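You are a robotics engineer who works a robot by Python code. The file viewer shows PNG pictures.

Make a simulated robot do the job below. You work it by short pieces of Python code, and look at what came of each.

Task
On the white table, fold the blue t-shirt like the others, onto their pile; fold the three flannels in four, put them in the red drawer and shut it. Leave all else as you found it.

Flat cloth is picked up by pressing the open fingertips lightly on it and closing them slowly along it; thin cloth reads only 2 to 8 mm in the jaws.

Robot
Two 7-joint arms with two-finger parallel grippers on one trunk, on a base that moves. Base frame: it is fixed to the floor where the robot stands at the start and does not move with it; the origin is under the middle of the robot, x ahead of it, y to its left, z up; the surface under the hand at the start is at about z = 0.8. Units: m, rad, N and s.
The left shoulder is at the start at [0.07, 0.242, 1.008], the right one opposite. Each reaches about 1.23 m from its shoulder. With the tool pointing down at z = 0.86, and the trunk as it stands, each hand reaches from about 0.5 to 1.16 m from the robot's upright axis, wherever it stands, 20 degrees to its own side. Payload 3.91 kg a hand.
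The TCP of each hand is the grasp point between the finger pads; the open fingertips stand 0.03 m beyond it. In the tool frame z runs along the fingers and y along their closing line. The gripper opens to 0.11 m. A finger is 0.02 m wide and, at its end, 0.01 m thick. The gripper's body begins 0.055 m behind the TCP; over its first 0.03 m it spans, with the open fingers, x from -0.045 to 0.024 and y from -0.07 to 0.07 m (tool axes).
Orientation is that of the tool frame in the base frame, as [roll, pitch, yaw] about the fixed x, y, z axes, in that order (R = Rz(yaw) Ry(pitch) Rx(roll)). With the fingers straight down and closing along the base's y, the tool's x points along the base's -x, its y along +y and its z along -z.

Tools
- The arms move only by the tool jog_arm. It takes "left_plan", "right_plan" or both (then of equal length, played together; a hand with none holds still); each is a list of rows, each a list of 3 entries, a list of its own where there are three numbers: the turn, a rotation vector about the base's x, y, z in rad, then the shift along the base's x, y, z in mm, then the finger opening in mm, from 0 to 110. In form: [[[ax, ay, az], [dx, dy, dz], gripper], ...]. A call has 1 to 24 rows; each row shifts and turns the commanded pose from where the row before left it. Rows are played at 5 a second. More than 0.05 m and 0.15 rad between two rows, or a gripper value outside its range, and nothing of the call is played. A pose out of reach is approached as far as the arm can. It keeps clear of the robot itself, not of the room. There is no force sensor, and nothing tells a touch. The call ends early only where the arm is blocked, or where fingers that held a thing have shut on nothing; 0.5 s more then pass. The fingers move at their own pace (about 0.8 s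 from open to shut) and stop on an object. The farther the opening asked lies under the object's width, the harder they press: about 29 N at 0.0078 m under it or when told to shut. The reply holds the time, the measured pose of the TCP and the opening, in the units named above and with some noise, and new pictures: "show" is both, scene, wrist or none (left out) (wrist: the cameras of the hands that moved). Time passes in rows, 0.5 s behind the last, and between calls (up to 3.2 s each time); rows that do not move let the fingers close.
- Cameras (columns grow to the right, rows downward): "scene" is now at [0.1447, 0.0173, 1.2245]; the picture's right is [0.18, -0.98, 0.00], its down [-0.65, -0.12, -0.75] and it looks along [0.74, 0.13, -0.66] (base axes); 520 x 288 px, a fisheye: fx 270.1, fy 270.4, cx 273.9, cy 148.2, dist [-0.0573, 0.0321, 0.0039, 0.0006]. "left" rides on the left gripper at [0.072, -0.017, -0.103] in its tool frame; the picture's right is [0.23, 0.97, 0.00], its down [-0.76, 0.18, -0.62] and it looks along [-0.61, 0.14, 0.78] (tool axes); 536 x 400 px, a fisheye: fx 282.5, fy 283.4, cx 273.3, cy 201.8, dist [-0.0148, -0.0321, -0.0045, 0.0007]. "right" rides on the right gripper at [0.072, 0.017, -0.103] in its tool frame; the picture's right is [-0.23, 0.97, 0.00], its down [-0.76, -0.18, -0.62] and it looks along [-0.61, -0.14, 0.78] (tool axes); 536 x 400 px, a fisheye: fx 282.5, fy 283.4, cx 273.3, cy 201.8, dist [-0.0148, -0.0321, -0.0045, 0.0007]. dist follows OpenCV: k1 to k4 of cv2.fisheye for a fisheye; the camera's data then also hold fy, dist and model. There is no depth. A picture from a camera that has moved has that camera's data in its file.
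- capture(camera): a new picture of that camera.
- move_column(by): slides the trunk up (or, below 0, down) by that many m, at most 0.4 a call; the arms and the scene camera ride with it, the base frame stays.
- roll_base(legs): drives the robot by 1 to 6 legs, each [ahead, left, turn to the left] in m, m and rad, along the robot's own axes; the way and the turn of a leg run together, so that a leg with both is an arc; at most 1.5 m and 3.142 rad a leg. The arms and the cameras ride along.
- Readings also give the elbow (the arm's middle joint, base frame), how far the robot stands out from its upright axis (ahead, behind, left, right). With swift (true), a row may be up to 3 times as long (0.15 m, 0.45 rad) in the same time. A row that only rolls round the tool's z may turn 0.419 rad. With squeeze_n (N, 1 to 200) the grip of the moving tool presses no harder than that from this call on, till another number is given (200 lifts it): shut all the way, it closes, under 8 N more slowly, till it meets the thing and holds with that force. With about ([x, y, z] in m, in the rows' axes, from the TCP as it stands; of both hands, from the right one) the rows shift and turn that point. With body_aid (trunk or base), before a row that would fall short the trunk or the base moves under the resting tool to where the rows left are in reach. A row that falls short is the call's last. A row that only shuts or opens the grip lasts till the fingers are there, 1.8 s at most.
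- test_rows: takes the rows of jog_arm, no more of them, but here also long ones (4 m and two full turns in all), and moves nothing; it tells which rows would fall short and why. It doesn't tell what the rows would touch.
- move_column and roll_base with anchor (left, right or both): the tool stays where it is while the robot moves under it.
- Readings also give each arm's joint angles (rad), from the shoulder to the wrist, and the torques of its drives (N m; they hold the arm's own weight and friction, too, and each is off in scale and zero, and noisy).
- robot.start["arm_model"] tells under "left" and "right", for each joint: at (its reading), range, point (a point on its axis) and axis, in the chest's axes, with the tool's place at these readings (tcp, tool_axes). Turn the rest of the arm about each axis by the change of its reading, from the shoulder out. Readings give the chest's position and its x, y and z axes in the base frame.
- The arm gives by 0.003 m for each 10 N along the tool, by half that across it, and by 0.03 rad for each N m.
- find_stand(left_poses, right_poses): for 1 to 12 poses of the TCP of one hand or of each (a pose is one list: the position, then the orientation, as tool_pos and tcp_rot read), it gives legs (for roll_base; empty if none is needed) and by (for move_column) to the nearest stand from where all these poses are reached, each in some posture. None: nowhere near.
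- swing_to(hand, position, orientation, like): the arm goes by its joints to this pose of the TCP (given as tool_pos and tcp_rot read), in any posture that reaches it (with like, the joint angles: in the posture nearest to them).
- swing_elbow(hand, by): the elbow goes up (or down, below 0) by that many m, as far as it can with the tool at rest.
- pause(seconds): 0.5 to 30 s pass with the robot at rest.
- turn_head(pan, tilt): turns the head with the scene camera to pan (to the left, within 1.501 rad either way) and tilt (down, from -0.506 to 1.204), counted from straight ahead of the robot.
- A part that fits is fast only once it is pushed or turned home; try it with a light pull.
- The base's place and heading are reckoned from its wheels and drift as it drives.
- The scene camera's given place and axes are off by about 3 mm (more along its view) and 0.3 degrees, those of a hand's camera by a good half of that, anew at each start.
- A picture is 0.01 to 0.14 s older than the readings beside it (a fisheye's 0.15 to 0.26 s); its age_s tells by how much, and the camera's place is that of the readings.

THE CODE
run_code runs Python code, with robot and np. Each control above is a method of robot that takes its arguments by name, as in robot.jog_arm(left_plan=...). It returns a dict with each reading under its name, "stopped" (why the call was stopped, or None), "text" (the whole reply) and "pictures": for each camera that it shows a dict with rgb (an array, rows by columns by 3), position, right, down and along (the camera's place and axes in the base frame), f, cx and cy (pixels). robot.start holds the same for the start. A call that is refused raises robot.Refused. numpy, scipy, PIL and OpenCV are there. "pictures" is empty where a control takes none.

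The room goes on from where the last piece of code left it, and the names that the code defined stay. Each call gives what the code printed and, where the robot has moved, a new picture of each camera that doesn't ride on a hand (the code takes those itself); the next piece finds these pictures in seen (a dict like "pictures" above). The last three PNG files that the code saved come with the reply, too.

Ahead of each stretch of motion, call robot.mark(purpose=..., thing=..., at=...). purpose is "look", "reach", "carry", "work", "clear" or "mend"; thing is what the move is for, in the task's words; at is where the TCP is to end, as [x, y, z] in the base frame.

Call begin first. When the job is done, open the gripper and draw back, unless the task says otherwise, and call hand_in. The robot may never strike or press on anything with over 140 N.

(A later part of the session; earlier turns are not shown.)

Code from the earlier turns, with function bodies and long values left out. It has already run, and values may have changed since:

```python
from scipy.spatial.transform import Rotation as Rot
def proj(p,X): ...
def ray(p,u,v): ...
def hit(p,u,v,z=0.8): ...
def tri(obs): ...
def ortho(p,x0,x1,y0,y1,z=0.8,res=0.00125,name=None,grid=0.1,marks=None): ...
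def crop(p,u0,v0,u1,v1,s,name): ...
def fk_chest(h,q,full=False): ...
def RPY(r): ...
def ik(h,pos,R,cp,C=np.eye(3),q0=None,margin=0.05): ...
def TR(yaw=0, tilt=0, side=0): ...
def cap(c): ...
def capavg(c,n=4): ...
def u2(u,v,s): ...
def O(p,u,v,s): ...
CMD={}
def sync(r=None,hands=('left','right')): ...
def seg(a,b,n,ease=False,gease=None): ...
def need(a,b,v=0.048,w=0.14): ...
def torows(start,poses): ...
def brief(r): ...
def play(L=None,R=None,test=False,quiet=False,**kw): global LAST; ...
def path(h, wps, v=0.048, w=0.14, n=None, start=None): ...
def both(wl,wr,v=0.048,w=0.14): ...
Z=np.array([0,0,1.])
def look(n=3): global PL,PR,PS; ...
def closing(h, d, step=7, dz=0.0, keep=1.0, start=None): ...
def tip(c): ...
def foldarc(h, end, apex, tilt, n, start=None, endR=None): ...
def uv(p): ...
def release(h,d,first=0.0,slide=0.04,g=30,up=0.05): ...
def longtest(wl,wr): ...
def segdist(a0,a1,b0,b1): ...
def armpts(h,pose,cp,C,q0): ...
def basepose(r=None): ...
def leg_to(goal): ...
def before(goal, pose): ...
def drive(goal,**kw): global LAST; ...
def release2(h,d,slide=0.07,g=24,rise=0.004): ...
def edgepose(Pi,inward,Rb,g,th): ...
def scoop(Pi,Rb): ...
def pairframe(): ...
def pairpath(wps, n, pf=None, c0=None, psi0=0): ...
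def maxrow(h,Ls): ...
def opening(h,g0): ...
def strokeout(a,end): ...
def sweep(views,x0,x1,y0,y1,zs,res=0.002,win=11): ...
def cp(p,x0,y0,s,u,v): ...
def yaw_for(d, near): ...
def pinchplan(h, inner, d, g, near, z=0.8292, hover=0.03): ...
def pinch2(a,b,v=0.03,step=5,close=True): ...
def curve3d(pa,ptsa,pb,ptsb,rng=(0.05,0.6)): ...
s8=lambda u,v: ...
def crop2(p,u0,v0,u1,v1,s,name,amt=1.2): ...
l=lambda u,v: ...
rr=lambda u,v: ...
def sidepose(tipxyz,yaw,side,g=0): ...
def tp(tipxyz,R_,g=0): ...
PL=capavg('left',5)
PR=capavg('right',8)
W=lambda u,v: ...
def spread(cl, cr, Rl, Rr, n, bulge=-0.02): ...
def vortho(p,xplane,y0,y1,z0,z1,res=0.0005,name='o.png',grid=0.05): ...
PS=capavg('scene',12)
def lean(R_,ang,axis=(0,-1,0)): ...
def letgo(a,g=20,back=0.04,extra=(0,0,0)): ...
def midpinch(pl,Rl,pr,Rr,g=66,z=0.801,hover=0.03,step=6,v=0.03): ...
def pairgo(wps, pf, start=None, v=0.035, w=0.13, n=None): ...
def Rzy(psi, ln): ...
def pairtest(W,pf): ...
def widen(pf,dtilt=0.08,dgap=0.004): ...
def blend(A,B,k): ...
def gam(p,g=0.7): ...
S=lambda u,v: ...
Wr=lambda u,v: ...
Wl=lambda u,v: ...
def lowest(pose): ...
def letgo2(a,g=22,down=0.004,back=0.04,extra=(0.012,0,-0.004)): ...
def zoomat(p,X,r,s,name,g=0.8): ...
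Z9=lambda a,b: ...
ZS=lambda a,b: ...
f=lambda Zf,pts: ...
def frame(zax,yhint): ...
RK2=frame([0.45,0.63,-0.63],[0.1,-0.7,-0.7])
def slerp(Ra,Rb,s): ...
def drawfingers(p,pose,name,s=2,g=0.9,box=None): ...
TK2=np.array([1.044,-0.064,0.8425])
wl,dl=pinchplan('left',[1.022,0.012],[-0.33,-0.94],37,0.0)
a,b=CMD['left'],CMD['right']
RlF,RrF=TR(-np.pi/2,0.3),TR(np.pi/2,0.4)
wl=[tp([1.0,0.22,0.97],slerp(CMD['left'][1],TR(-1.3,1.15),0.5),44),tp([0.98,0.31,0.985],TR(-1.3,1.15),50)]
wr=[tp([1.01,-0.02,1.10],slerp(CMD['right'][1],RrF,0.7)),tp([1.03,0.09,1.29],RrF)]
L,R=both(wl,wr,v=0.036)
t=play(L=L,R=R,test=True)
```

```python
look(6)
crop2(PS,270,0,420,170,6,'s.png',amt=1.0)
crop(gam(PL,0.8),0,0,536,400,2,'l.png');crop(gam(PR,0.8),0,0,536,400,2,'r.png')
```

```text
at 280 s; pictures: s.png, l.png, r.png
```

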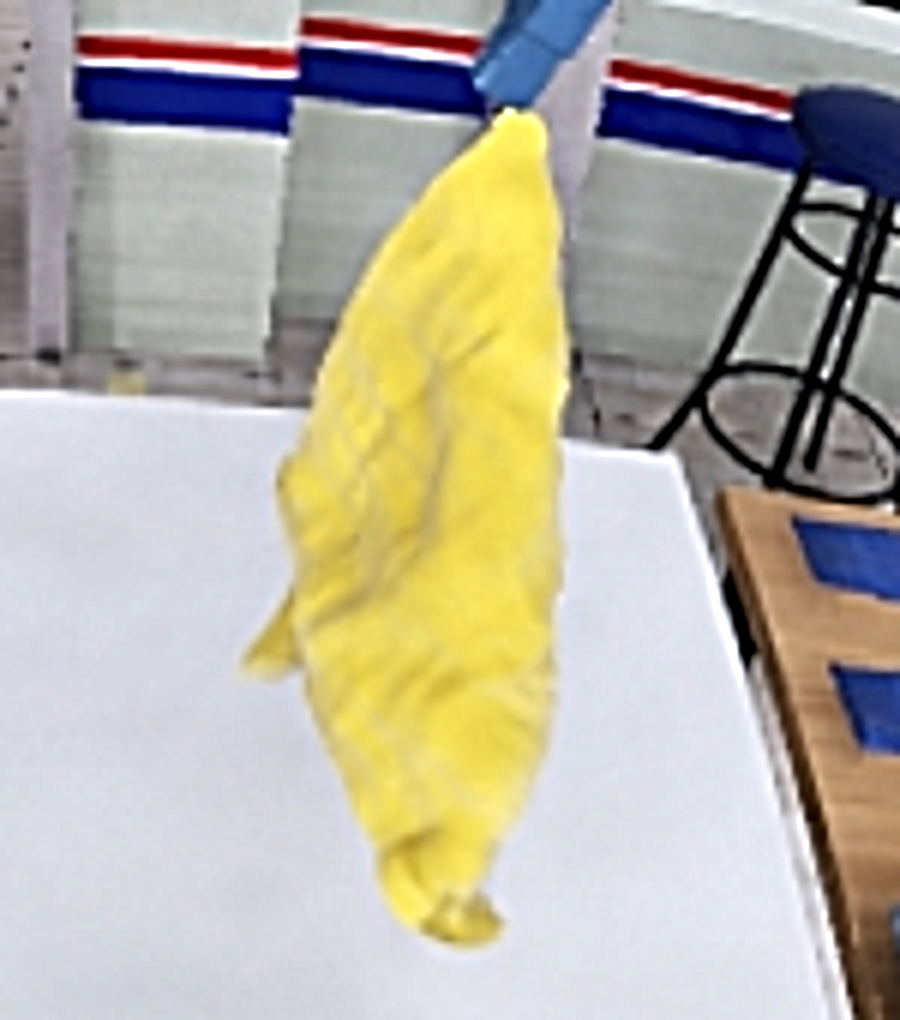

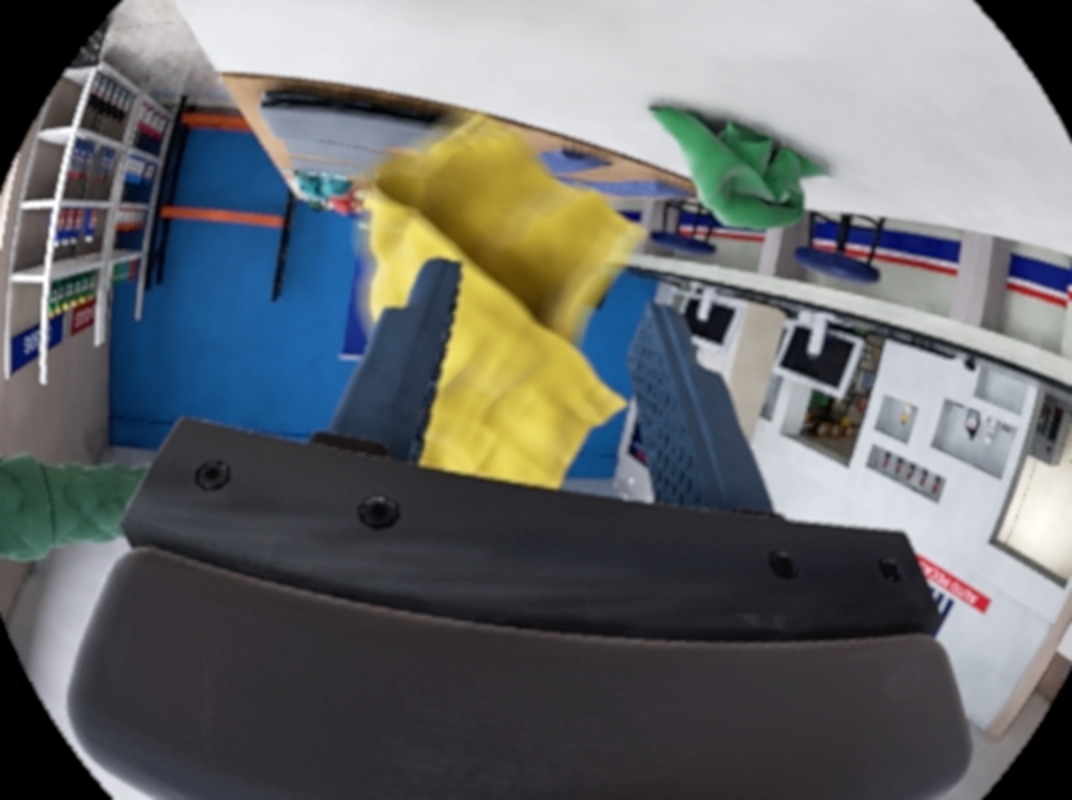

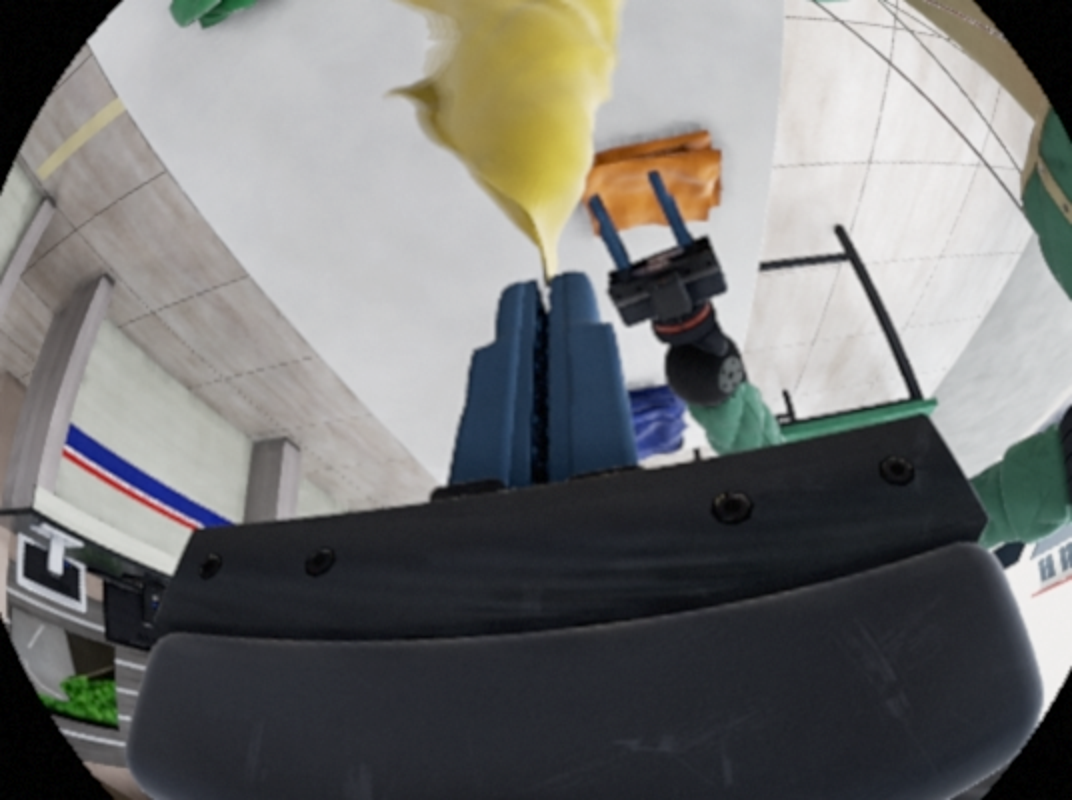

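```python
look(2)
crop2(PS,270,0,420,170,6,'s.png',amt=1.0)
crop2(gam(PL,0.9),160,40,350,260,5,'l.png');crop2(gam(PR,0.8),170,0,340,180,5,'r.png')
```

```text
at 281 s; pictures: s.png, l.png, r.png
```

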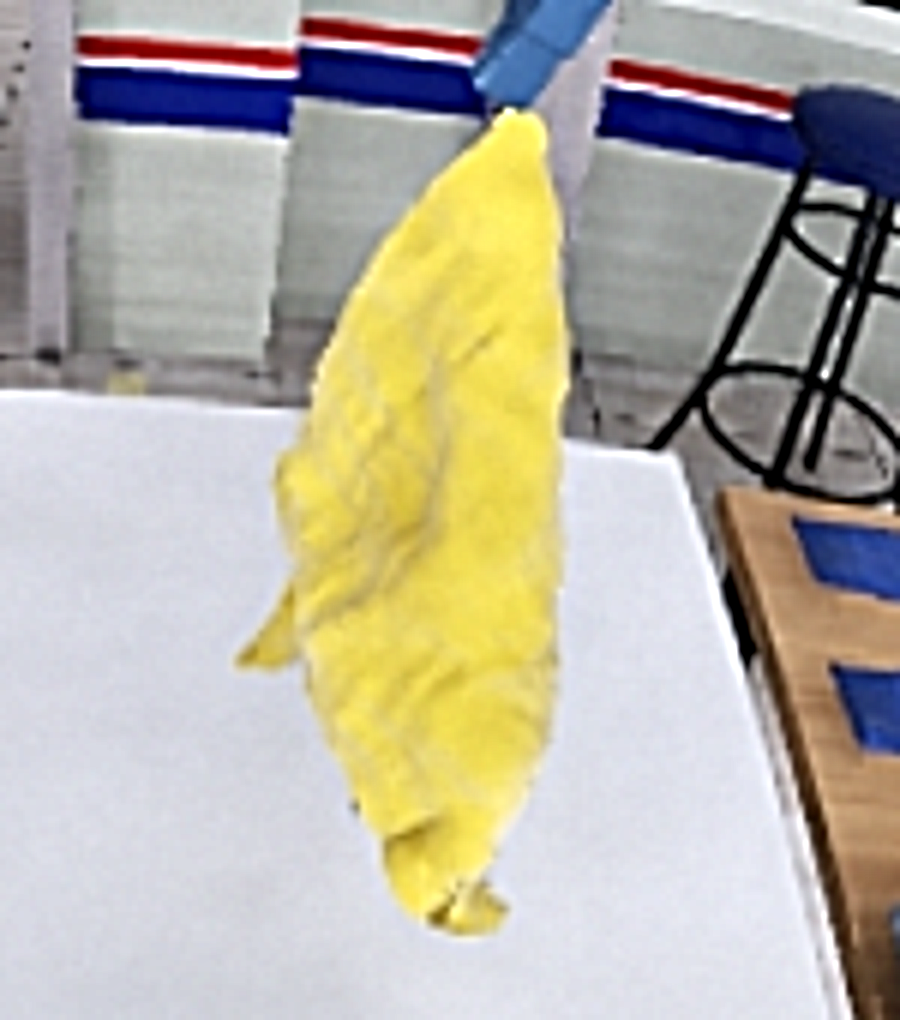

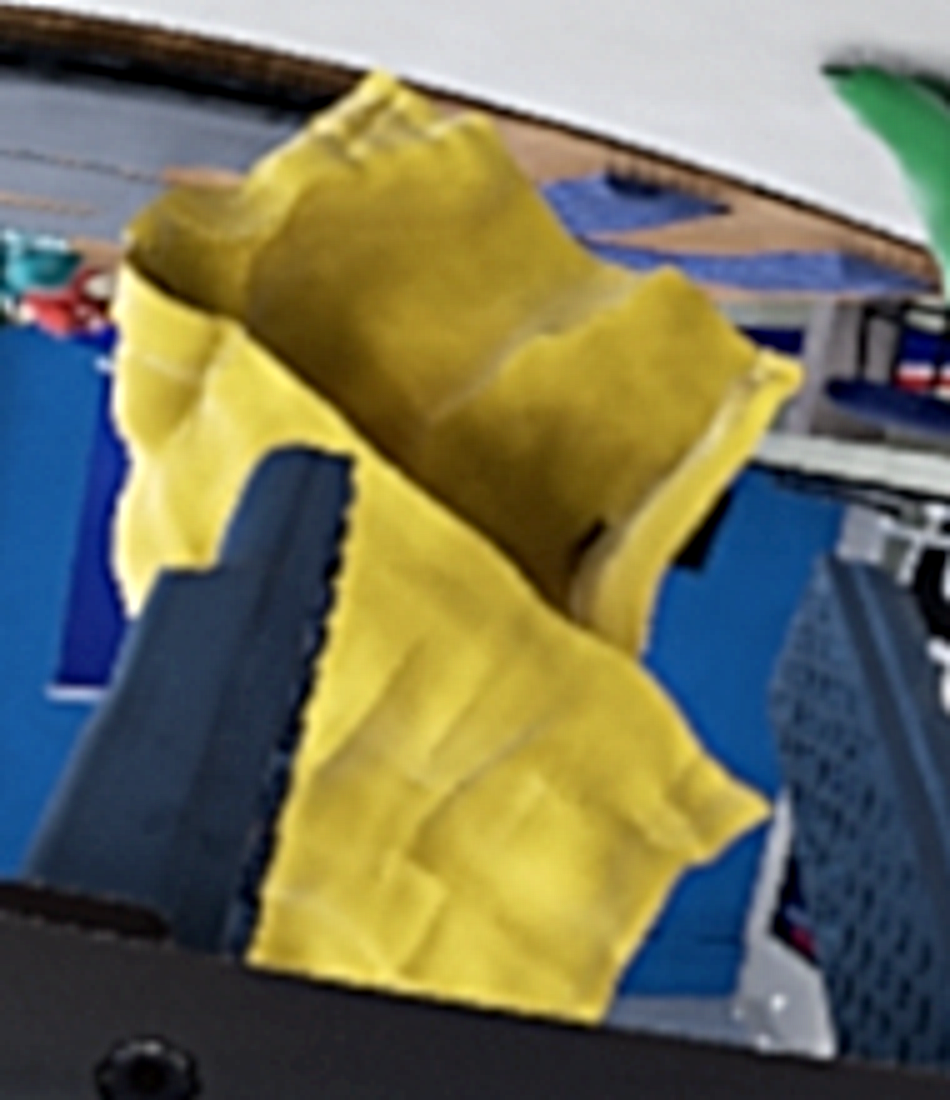

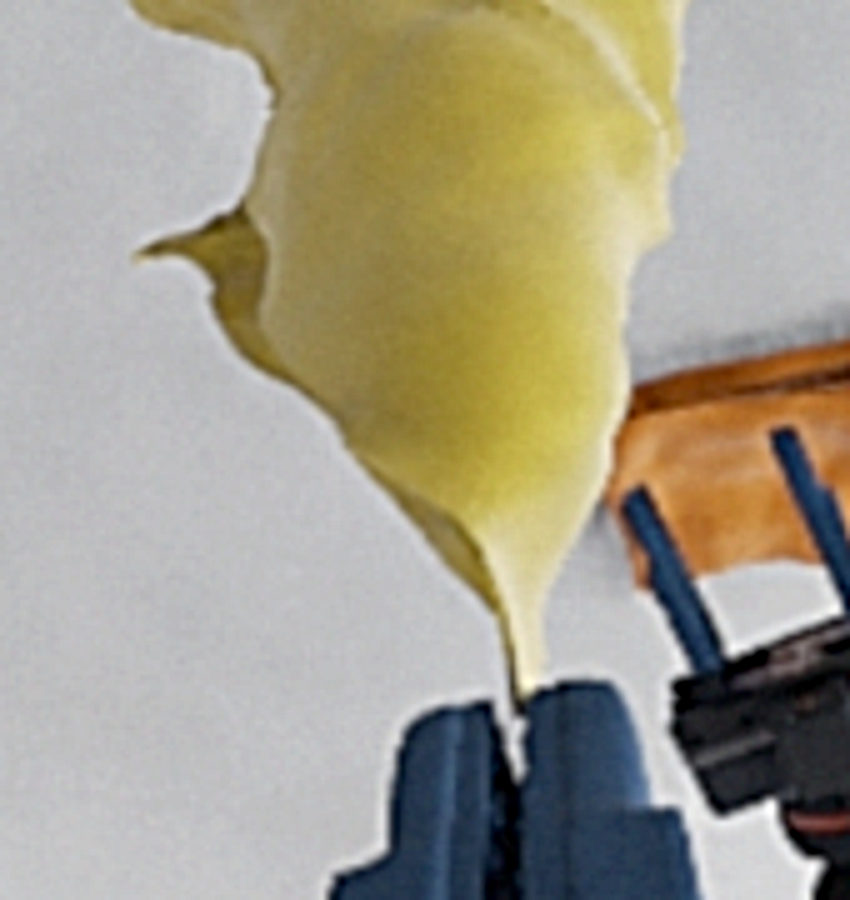

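```python
S=lambda u,v:cp(PS,270,0,6,u,v); Wl=lambda u,v:cp(PL,160,40,5,u,v); Wr=lambda u,v:cp(PR,170,0,5,u,v)
X,e=tri([S(238,660),Wl(770,810),Wr(135,258)]); print(X.round(3),e,np.linalg.norm(X-tip(CMD['right'])))
print('short edge'); curve3d(PL,f(Wl,[(770,810),(710,862),(685,875),(640,945),(605,1020)]),PR,f(Wr,[(135,258),(185,255),(215,290),(212,310),(250,360),(330,420)]),rng=(0.15,0.5))
print('long edge'); curve3d(PL,f(Wl,[(770,810),(700,750),(640,660),(570,615)]),PR,f(Wr,[(135,258),(150,243),(200,230),(245,205),(272,100)]),rng=(0.15,0.5))
print(tri([Wl(800,372),Wr(130,0)]), tri([Wl(380,72),S(505,910)]))
```

```text
[1.099 0.156 1.011] [array([ -0.7, -18.1]), array([ -1.1, -26.5]), array([22.6, -6.1])] 0.29476682928176157
short edge
[1.107 0.159 1.043] 0.08
[1.101 0.146 1.062] 0.04
[1.101 0.136 1.069] 0.07
[1.094 0.132 1.091] 0.11
[1.088 0.136 1.112] 0.08
long edge
[1.122 0.136 1.049] 0.42
[1.096 0.138 1.035] 0.09
[1.081 0.121 1.016] 0.09
[1.065 0.108 1.009] 11.73
(array([1.12429527, 0.09461761, 0.92980553]), [array([-0., -0.]), array([-0.,  0.])]) (array([ 1.0074548 , -0.0012145 ,  0.85559982]), [array([0.9, 1.1]), array([-0.1,  0.8])])
at 281 s; pictures: none, as the robot has not moved
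```

```python
look(1)
X,e=tri([Wl(770,810),Wr(135,258)]); print(X.round(3),e,np.linalg.norm(X-tip(CMD['right'])))
for P_ in [X,[1.124,0.095,0.93]]: print((proj(PS,np.array(P_))-[270,0]+0.5)*6)
crop2(PS,270,0,420,170,6,'s.png',amt=1.0)
crop2(gam(PL,0.9),160,40,350,260,5,'l.png');crop2(gam(PR,0.8),170,0,340,180,5,'r.png')
```

```text
[1.121 0.136 1.048] [array([-0.1, -0.1]), array([-0.1,  0.2])] 0.2623562906062099
[281.15925284 464.9975131 ]
[333.81266895 645.37250964]
at 281 s; pictures: s.png, l.png, r.png
```

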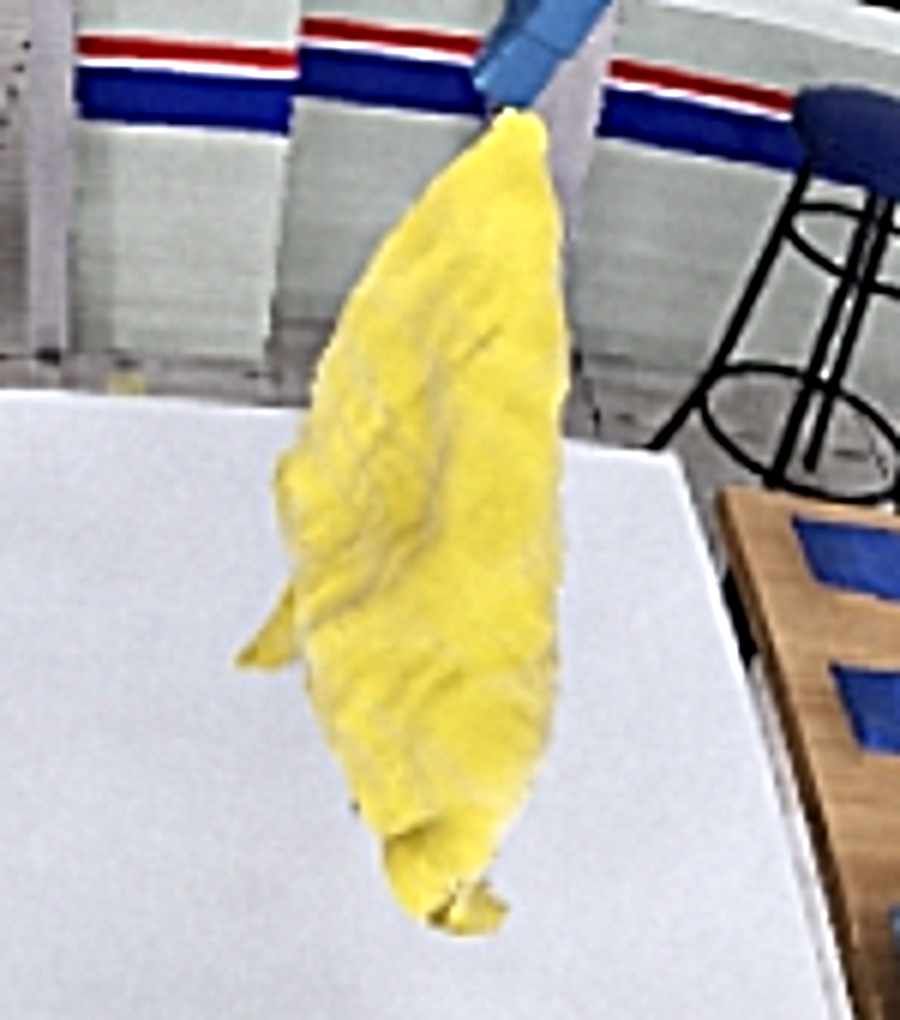

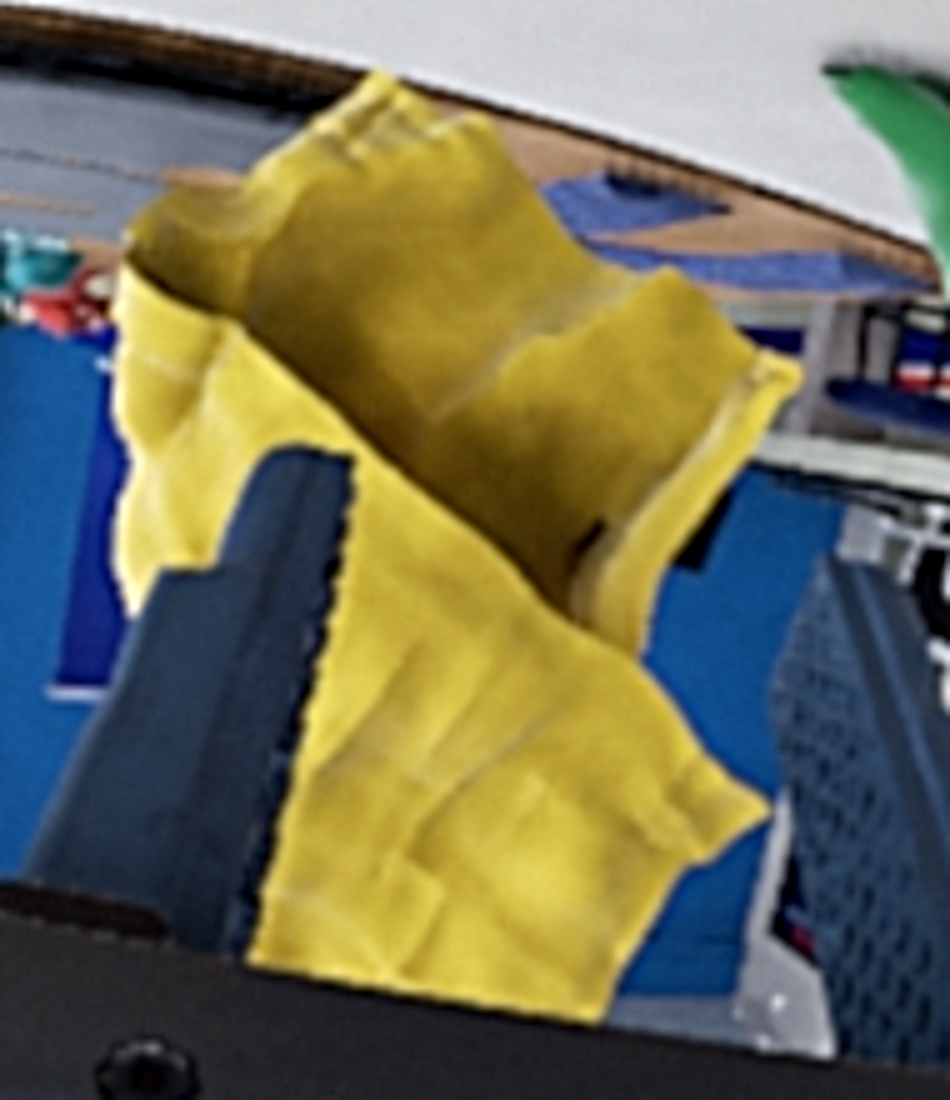

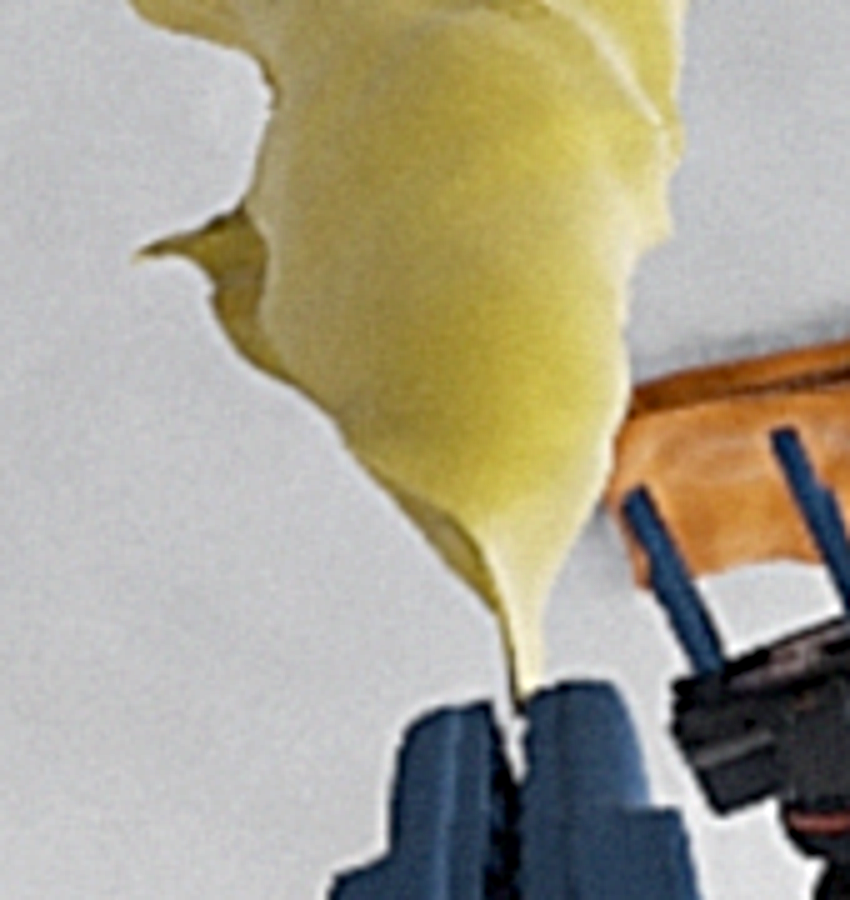

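```python
Rz=lambda a:Rot.from_euler('z',a).as_matrix()
g0=tip(CMD['right']); off=np.array([1.121,0.136,1.048])-g0; ang=1.05
K=g0+Rz(ang)@off; dirn=Rz(ang)@np.array([1,0,0.]); print(K,dirn)
Rg=TR(ang-np.pi,1.3); print(Rg[:,2])
wr=[tp(g0,Rz(ang)@CMD['right'][1])]
wl=[tp(K+dirn*0.085+Z*0.01,Rg,44)]
n=12
R=path('right',wr,n=n);L=path('left',wl,n=n)
print(maxrow('left',L),maxrow('right',R)); t=play(L=L,R=R,test=True)
if 'every row' in t['text']:
    robot.mark(purpose='reach',thing='yellow flannel',at=L[-1][0].tolist())
    r=play(L=L,R=R)
```

```text
[1.0353775  0.19182378 1.048     ] [0.49757105 0.86742323 0.        ]
[-0.47943866 -0.83581275 -0.26749883]
(np.float64(13.4), np.float64(0.074)) (np.float64(1.1), np.float64(0.097))
every row is in reach
left [1.0923, 0.2894, 1.0646] err mm [ 0.2 -1.2 -1.4] rad [-0.001 -0.002  0.004] grip 0.0452 q [1.162, 0.806, -1.34, 1.663, 2.58, -1.22, -1.529] tau [41.22, 10.44, 19.37, 6.15, 1.47, -0.16, 0.12] elb [0.82, 0.805, 1.157]
right [1.0394, 0.0838, 1.3178] err mm [-0.7 -0.4  0.2] rad [-0.003  0.007  0.006] grip 0.0016 q [1.777, 0.71, -1.471, 1.813, 2.182, -1.728, -1.461] tau [51.88, -4.29, 18.51, -0.7, 0.55, -0.13, -0.27] elb [0.834, -0.371, 1.401]
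t 283.4 stopped None chest [0.3731, 0.2127, 1.3077]
at 283 s; pictures: scene
```

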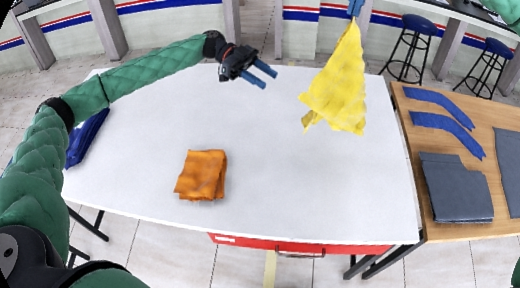

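```python
look(2)
crop2(PS,230,0,400,170,6,'s.png',amt=1.0)
crop(gam(PL,0.9),0,0,536,400,2,'l.png');crop2(gam(PR,0.8),170,0,340,180,5,'r.png')
print((proj(PL,K)+0.5)*2,(proj(PS,K)-[230,0]+0.5)*6,(proj(PR,K)-[170,0]+0.5)*5)
```

```text
[538.3813051  242.50039401] [403.37806073 576.9796198 ] [125.46778953 254.0961192 ]
at 285 s; pictures: s.png, l.png, r.png
```

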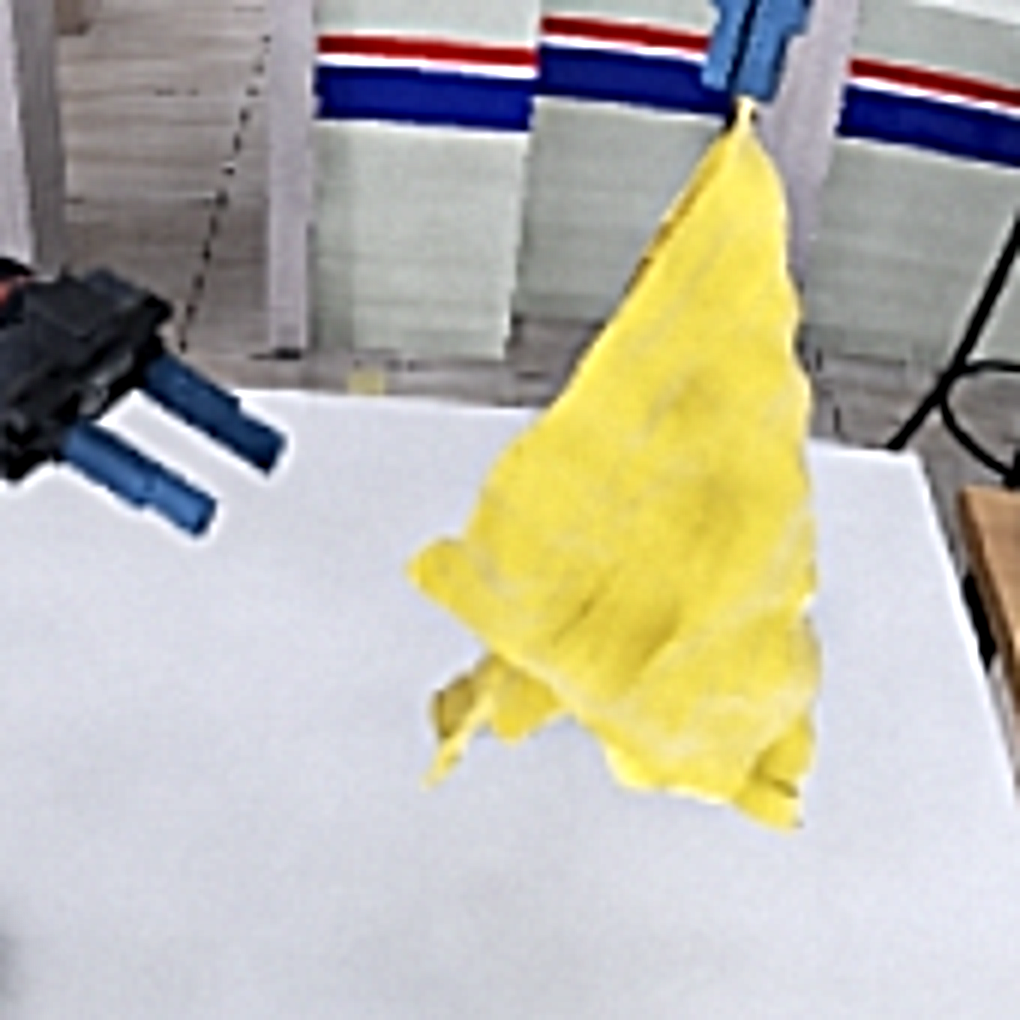

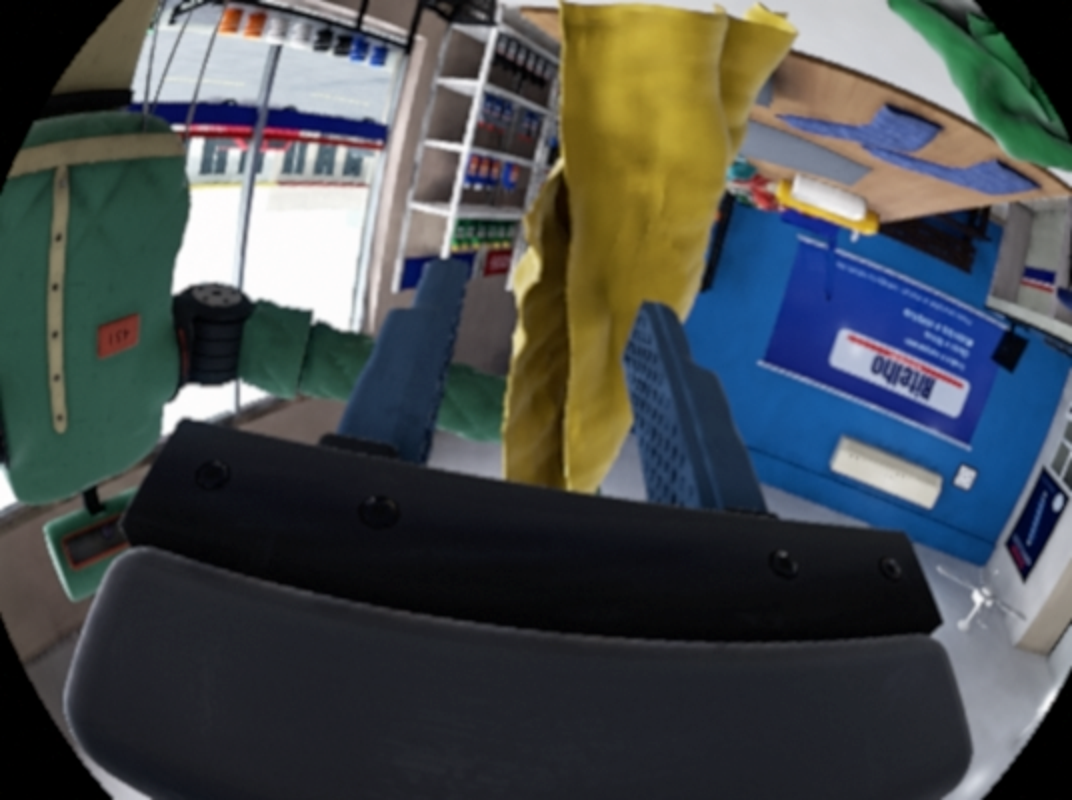

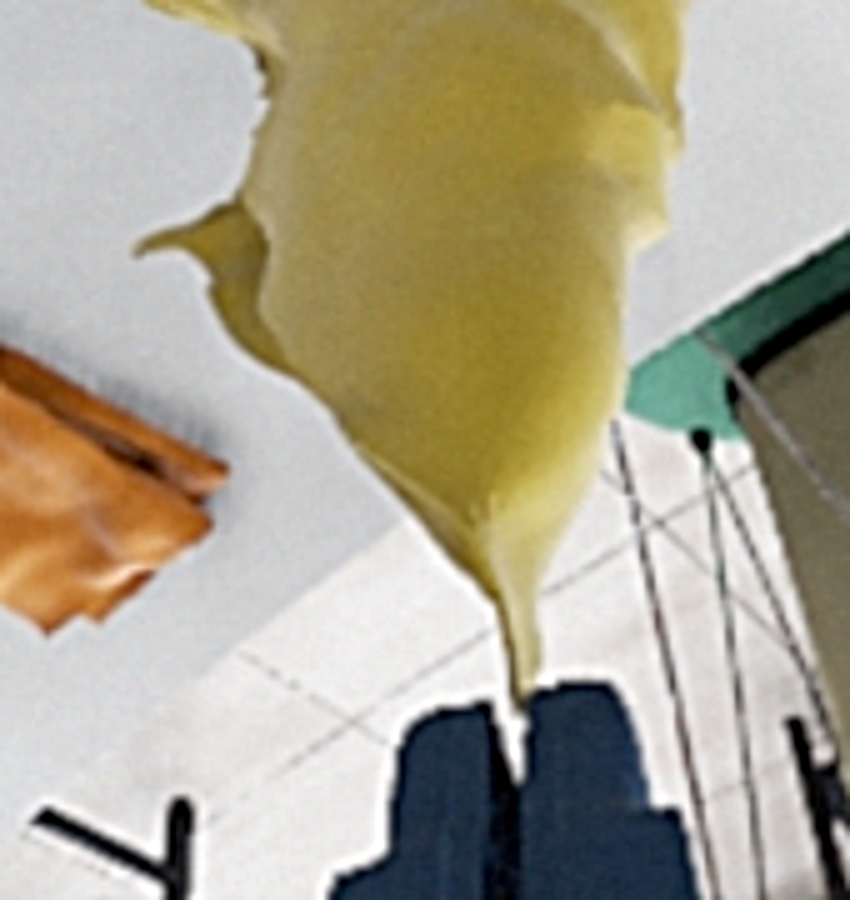

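```python
K,e=tri([cp(PS,230,0,6,408,575),cp(PR,170,0,5,135,250),O(PL,532,245,2)]); print(K.round(4),e)
Rg=TR(ang-np.pi,1.38)
T=K-dirn*0.027+Z*0.000
L=path('left',[tp(T-Rg[:,2]*0.04,Rg,32),tp(T,Rg,32)],v=0.03)
L+=[L[-1],[L[-1][0],Rg,0]]
print(len(L),maxrow('left',L)); t=play(L=L,test=True)
if 'every row' in t['text']:
    r=play(L=L)
look(2)
crop2(PS,230,0,400,170,6,'s.png',amt=1.0)
crop(gam(PL,0.9),0,0,536,400,2,'l.png');crop2(gam(PR,0.8),170,0,340,180,5,'r.png')
```

```text
[1.0335 0.1895 1.0499] [array([0.1, 0.2]), array([0., 1.]), array([1.7, 0.1])]
7 (np.float64(25.5), np.float64(0.027))
every row is in reach
left [1.0352, 0.1916, 1.0539] err mm [ 0.5 -0.  -1.7] rad [0.001 0.001 0.005] grip 0.0018 q [1.066, 0.714, -1.293, 1.768, 2.532, -1.065, -1.457] tau [39.97, 10.33, 18.74, 6.57, 1.51, -0.13, 0.04] elb [0.832, 0.766, 1.107]
right [1.0395, 0.0827, 1.3178] err mm [-0.6 -1.5  0.2] rad [-0.002  0.007  0.005] grip 0.0016 q [1.777, 0.71, -1.47, 1.812, 2.182, -1.728, -1.459] tau [51.95, -4.2, 17.06, -0.09, 0.45, -0.14, -0.2] elb [0.833, -0.371, 1.4]
t 288.1 stopped None chest [0.3723, 0.2122, 1.3064]
at 288 s; pictures: scene, s.png, l.png, r.png
```

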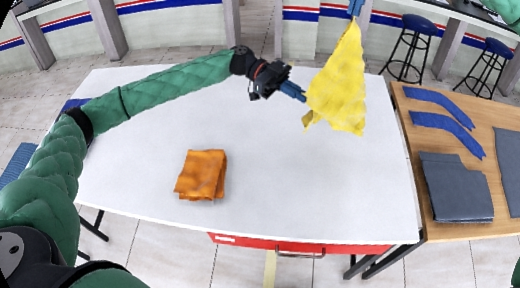

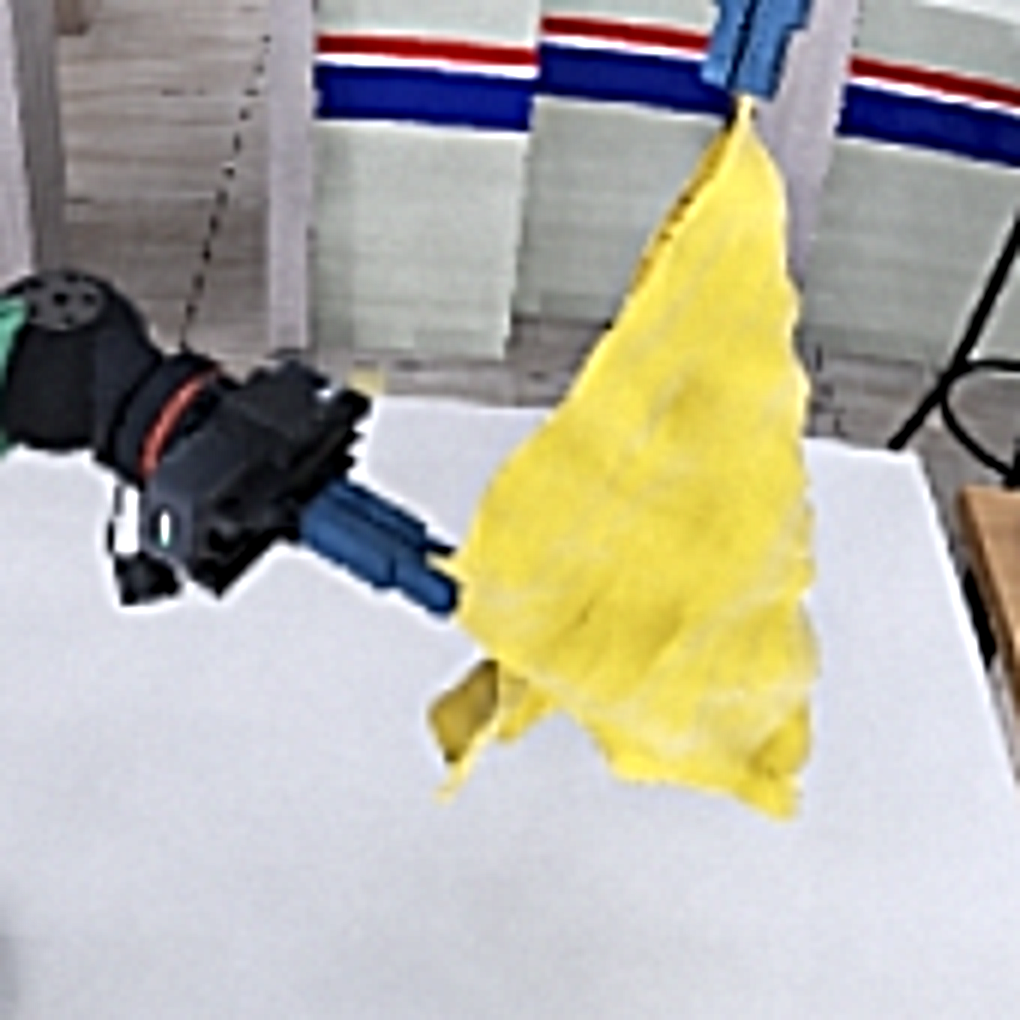

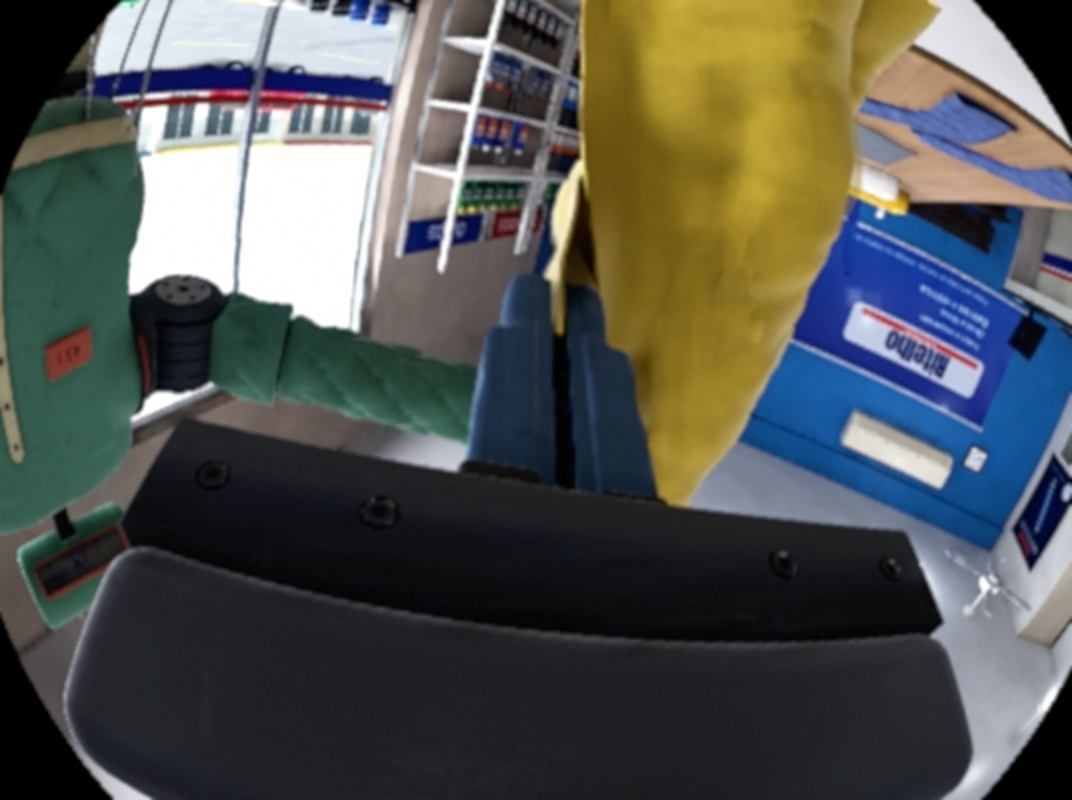

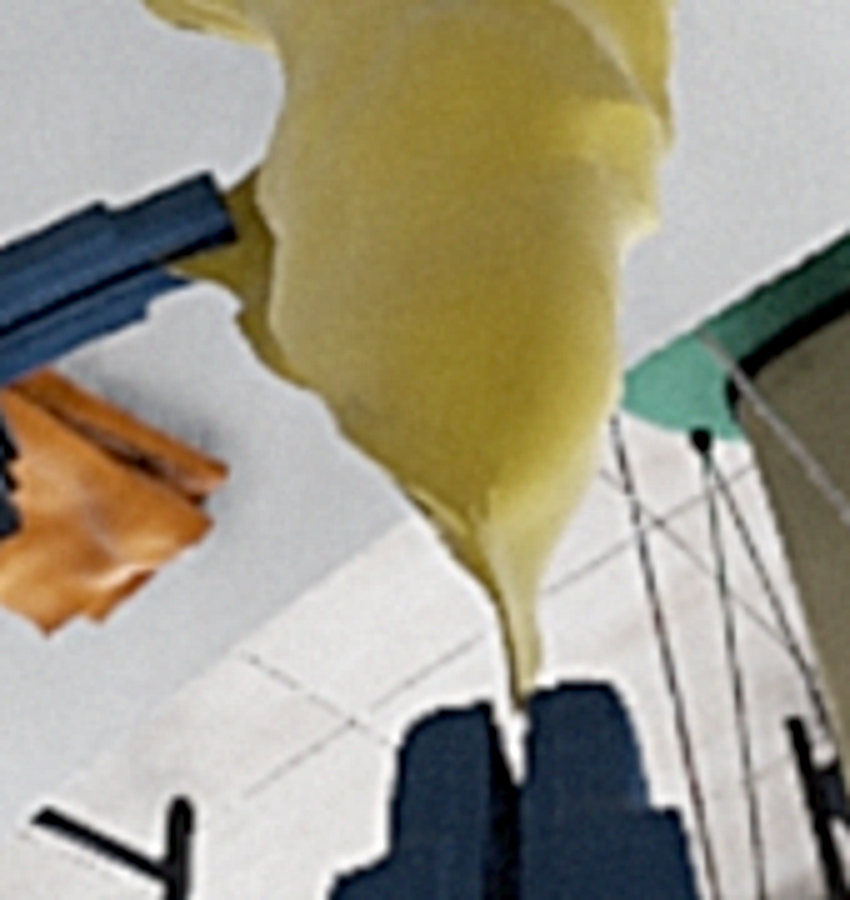

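```python
L,R=spread([0.96,0.355,1.235],[0.955,0.118,1.245],TR(-np.pi/2-0.02,0.4),TR(np.pi/2-0.02,0.5),12,bulge=-0.015)
print(maxrow('left',L),maxrow('right',R)); t=play(L=L,R=R,test=True)
if 'every row' in t['text']:
    robot.mark(purpose='work',thing='yellow flannel',at=L[-1][0].tolist())
    r=play(L=L,R=R)
```

```text
(np.float64(27.2), np.float64(0.104)) (np.float64(10.3), np.float64(0.103))
every row is in reach
left [0.9601, 0.3667, 1.2612] err mm [-0.1  0.  -1.4] rad [-0.001  0.001  0.002] grip 0.0018 q [1.758, 1.051, -1.491, 2.222, 1.93, -1.328, -0.374] tau [31.68, -2.91, 16.85, -2.35, 0.69, -0.02, 0.06] elb [0.748, 0.893, 1.367]
right [0.9541, 0.1023, 1.2722] err mm [-0.6 -1.3  0.9] rad [ 0.004 -0.     0.003] grip 0.0016 q [1.831, 0.918, -1.574, 2.199, 1.967, -1.159, -0.328] tau [40.57, -6.23, 16.71, -2.88, 0.37, 0.14, -0.21] elb [0.752, -0.451, 1.4]
t 291.9 stopped None chest [0.3698, 0.2128, 1.3073]
at 292 s; pictures: scene
```

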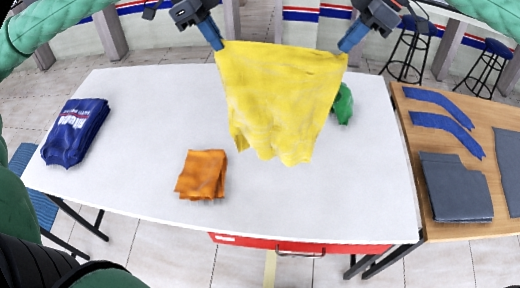

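```python
look(3)
vortho(PS,0.957,0.0,0.48,0.8,1.32)
crop(gam(PL,0.9),0,0,536,400,2,'l.png');crop(gam(PR,0.9),0,0,536,400,2,'r.png')
```

```text
at 294 s; pictures: o.png, l.png, r.png
```

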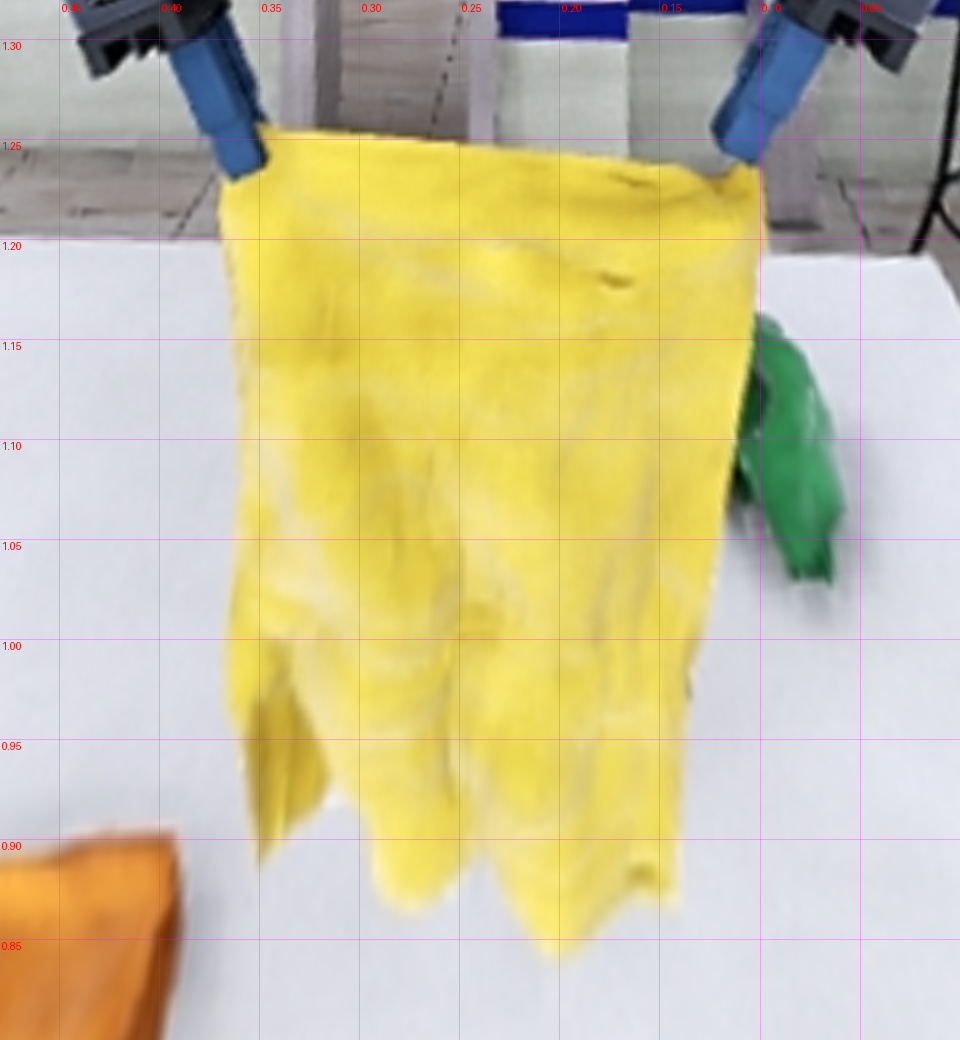

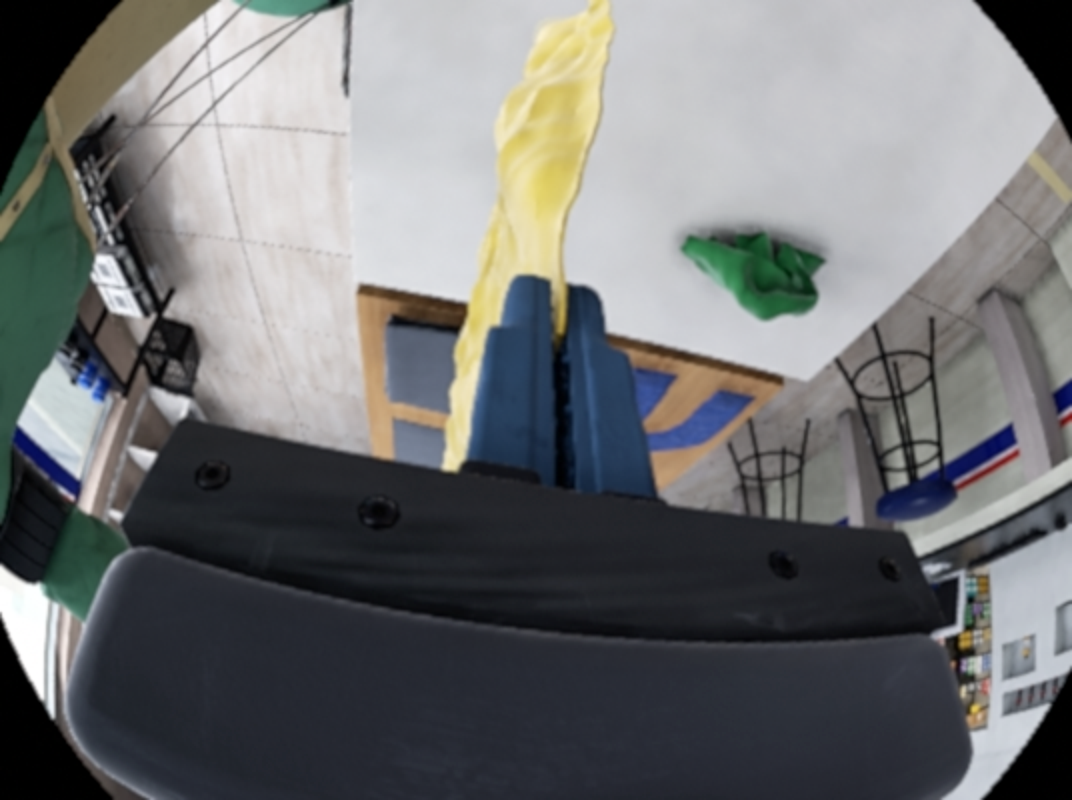

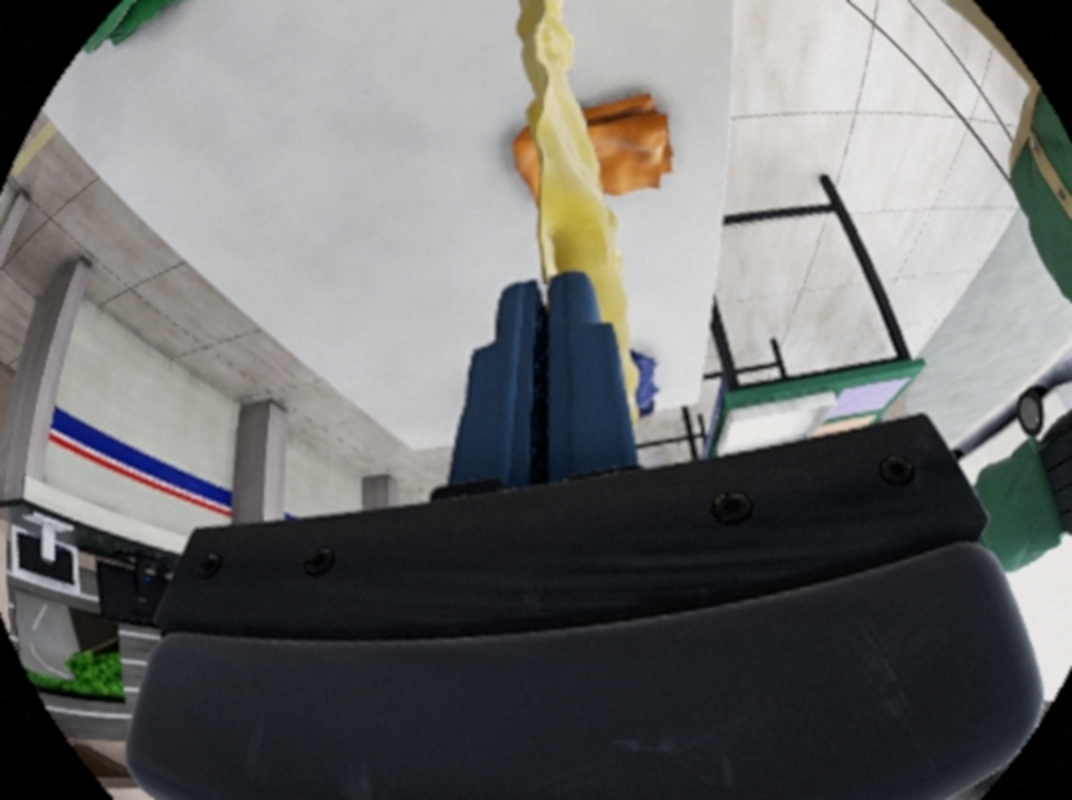

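```python
Rl,Rr=CMD['left'][1].copy(),CMD['right'][1].copy()
xs=[(0.975,1.185),(1.05,1.11),(1.18,0.99),(1.28,0.915),(1.34,0.878)]
wl=[tp([x+0.002,0.355,z-0.010],Rl) for x,z in xs]; wr=[tp([x-0.002,0.116,z+0.010],Rr) for x,z in xs]
L,R=both(wl,wr,v=0.034)
print(len(L),maxrow('left',L),maxrow('right',R)); t=play(L=L,R=R,test=True)
if 'every row' in t['text']:
    robot.mark(purpose='work',thing='yellow flannel',at=L[-1][0].tolist())
    r=play(L=L,R=R)
look(4)
ortho(PS,0.92,1.42,0.0,0.5,z=0.802,res=0.0006,name='o.png',grid=0.05)
crop(gam(PL,0.9),0,0,536,400,2,'l.png');crop(gam(PR,0.9),0,0,536,400,2,'r.png')
```

```text
19 (np.float64(31.6), np.float64(0.0)) (np.float64(31.0), np.float64(0.0))
every row is in reach
left [1.3438, 0.3674, 0.8927] err mm [ 1.6  0.7 -2.9] rad [-0.003 -0.001 -0.   ] grip 0.0018 q [1.347, 0.553, -1.621, 1.112, 1.834, -1.121, -1.108] tau [52.41, 6.25, 16.52, 1.54, 0.75, -0.08, 0.2] elb [0.913, 0.689, 1.2]
right [1.3384, 0.101, 0.9135] err mm [ 0.7 -0.6 -0.8] rad [ 0.004 -0.     0.003] grip 0.0016 q [1.382, 0.44, -1.663, 1.087, 1.948, -1.056, -1.098] tau [62.87, 2.7, 17.2, 2.39, 0.43, -0.02, -0.13] elb [0.909, -0.246, 1.21]
t 299.8 stopped None chest [0.3757, 0.2129, 1.3074]
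at 300 s; pictures: scene, o.png, l.png, r.png
```

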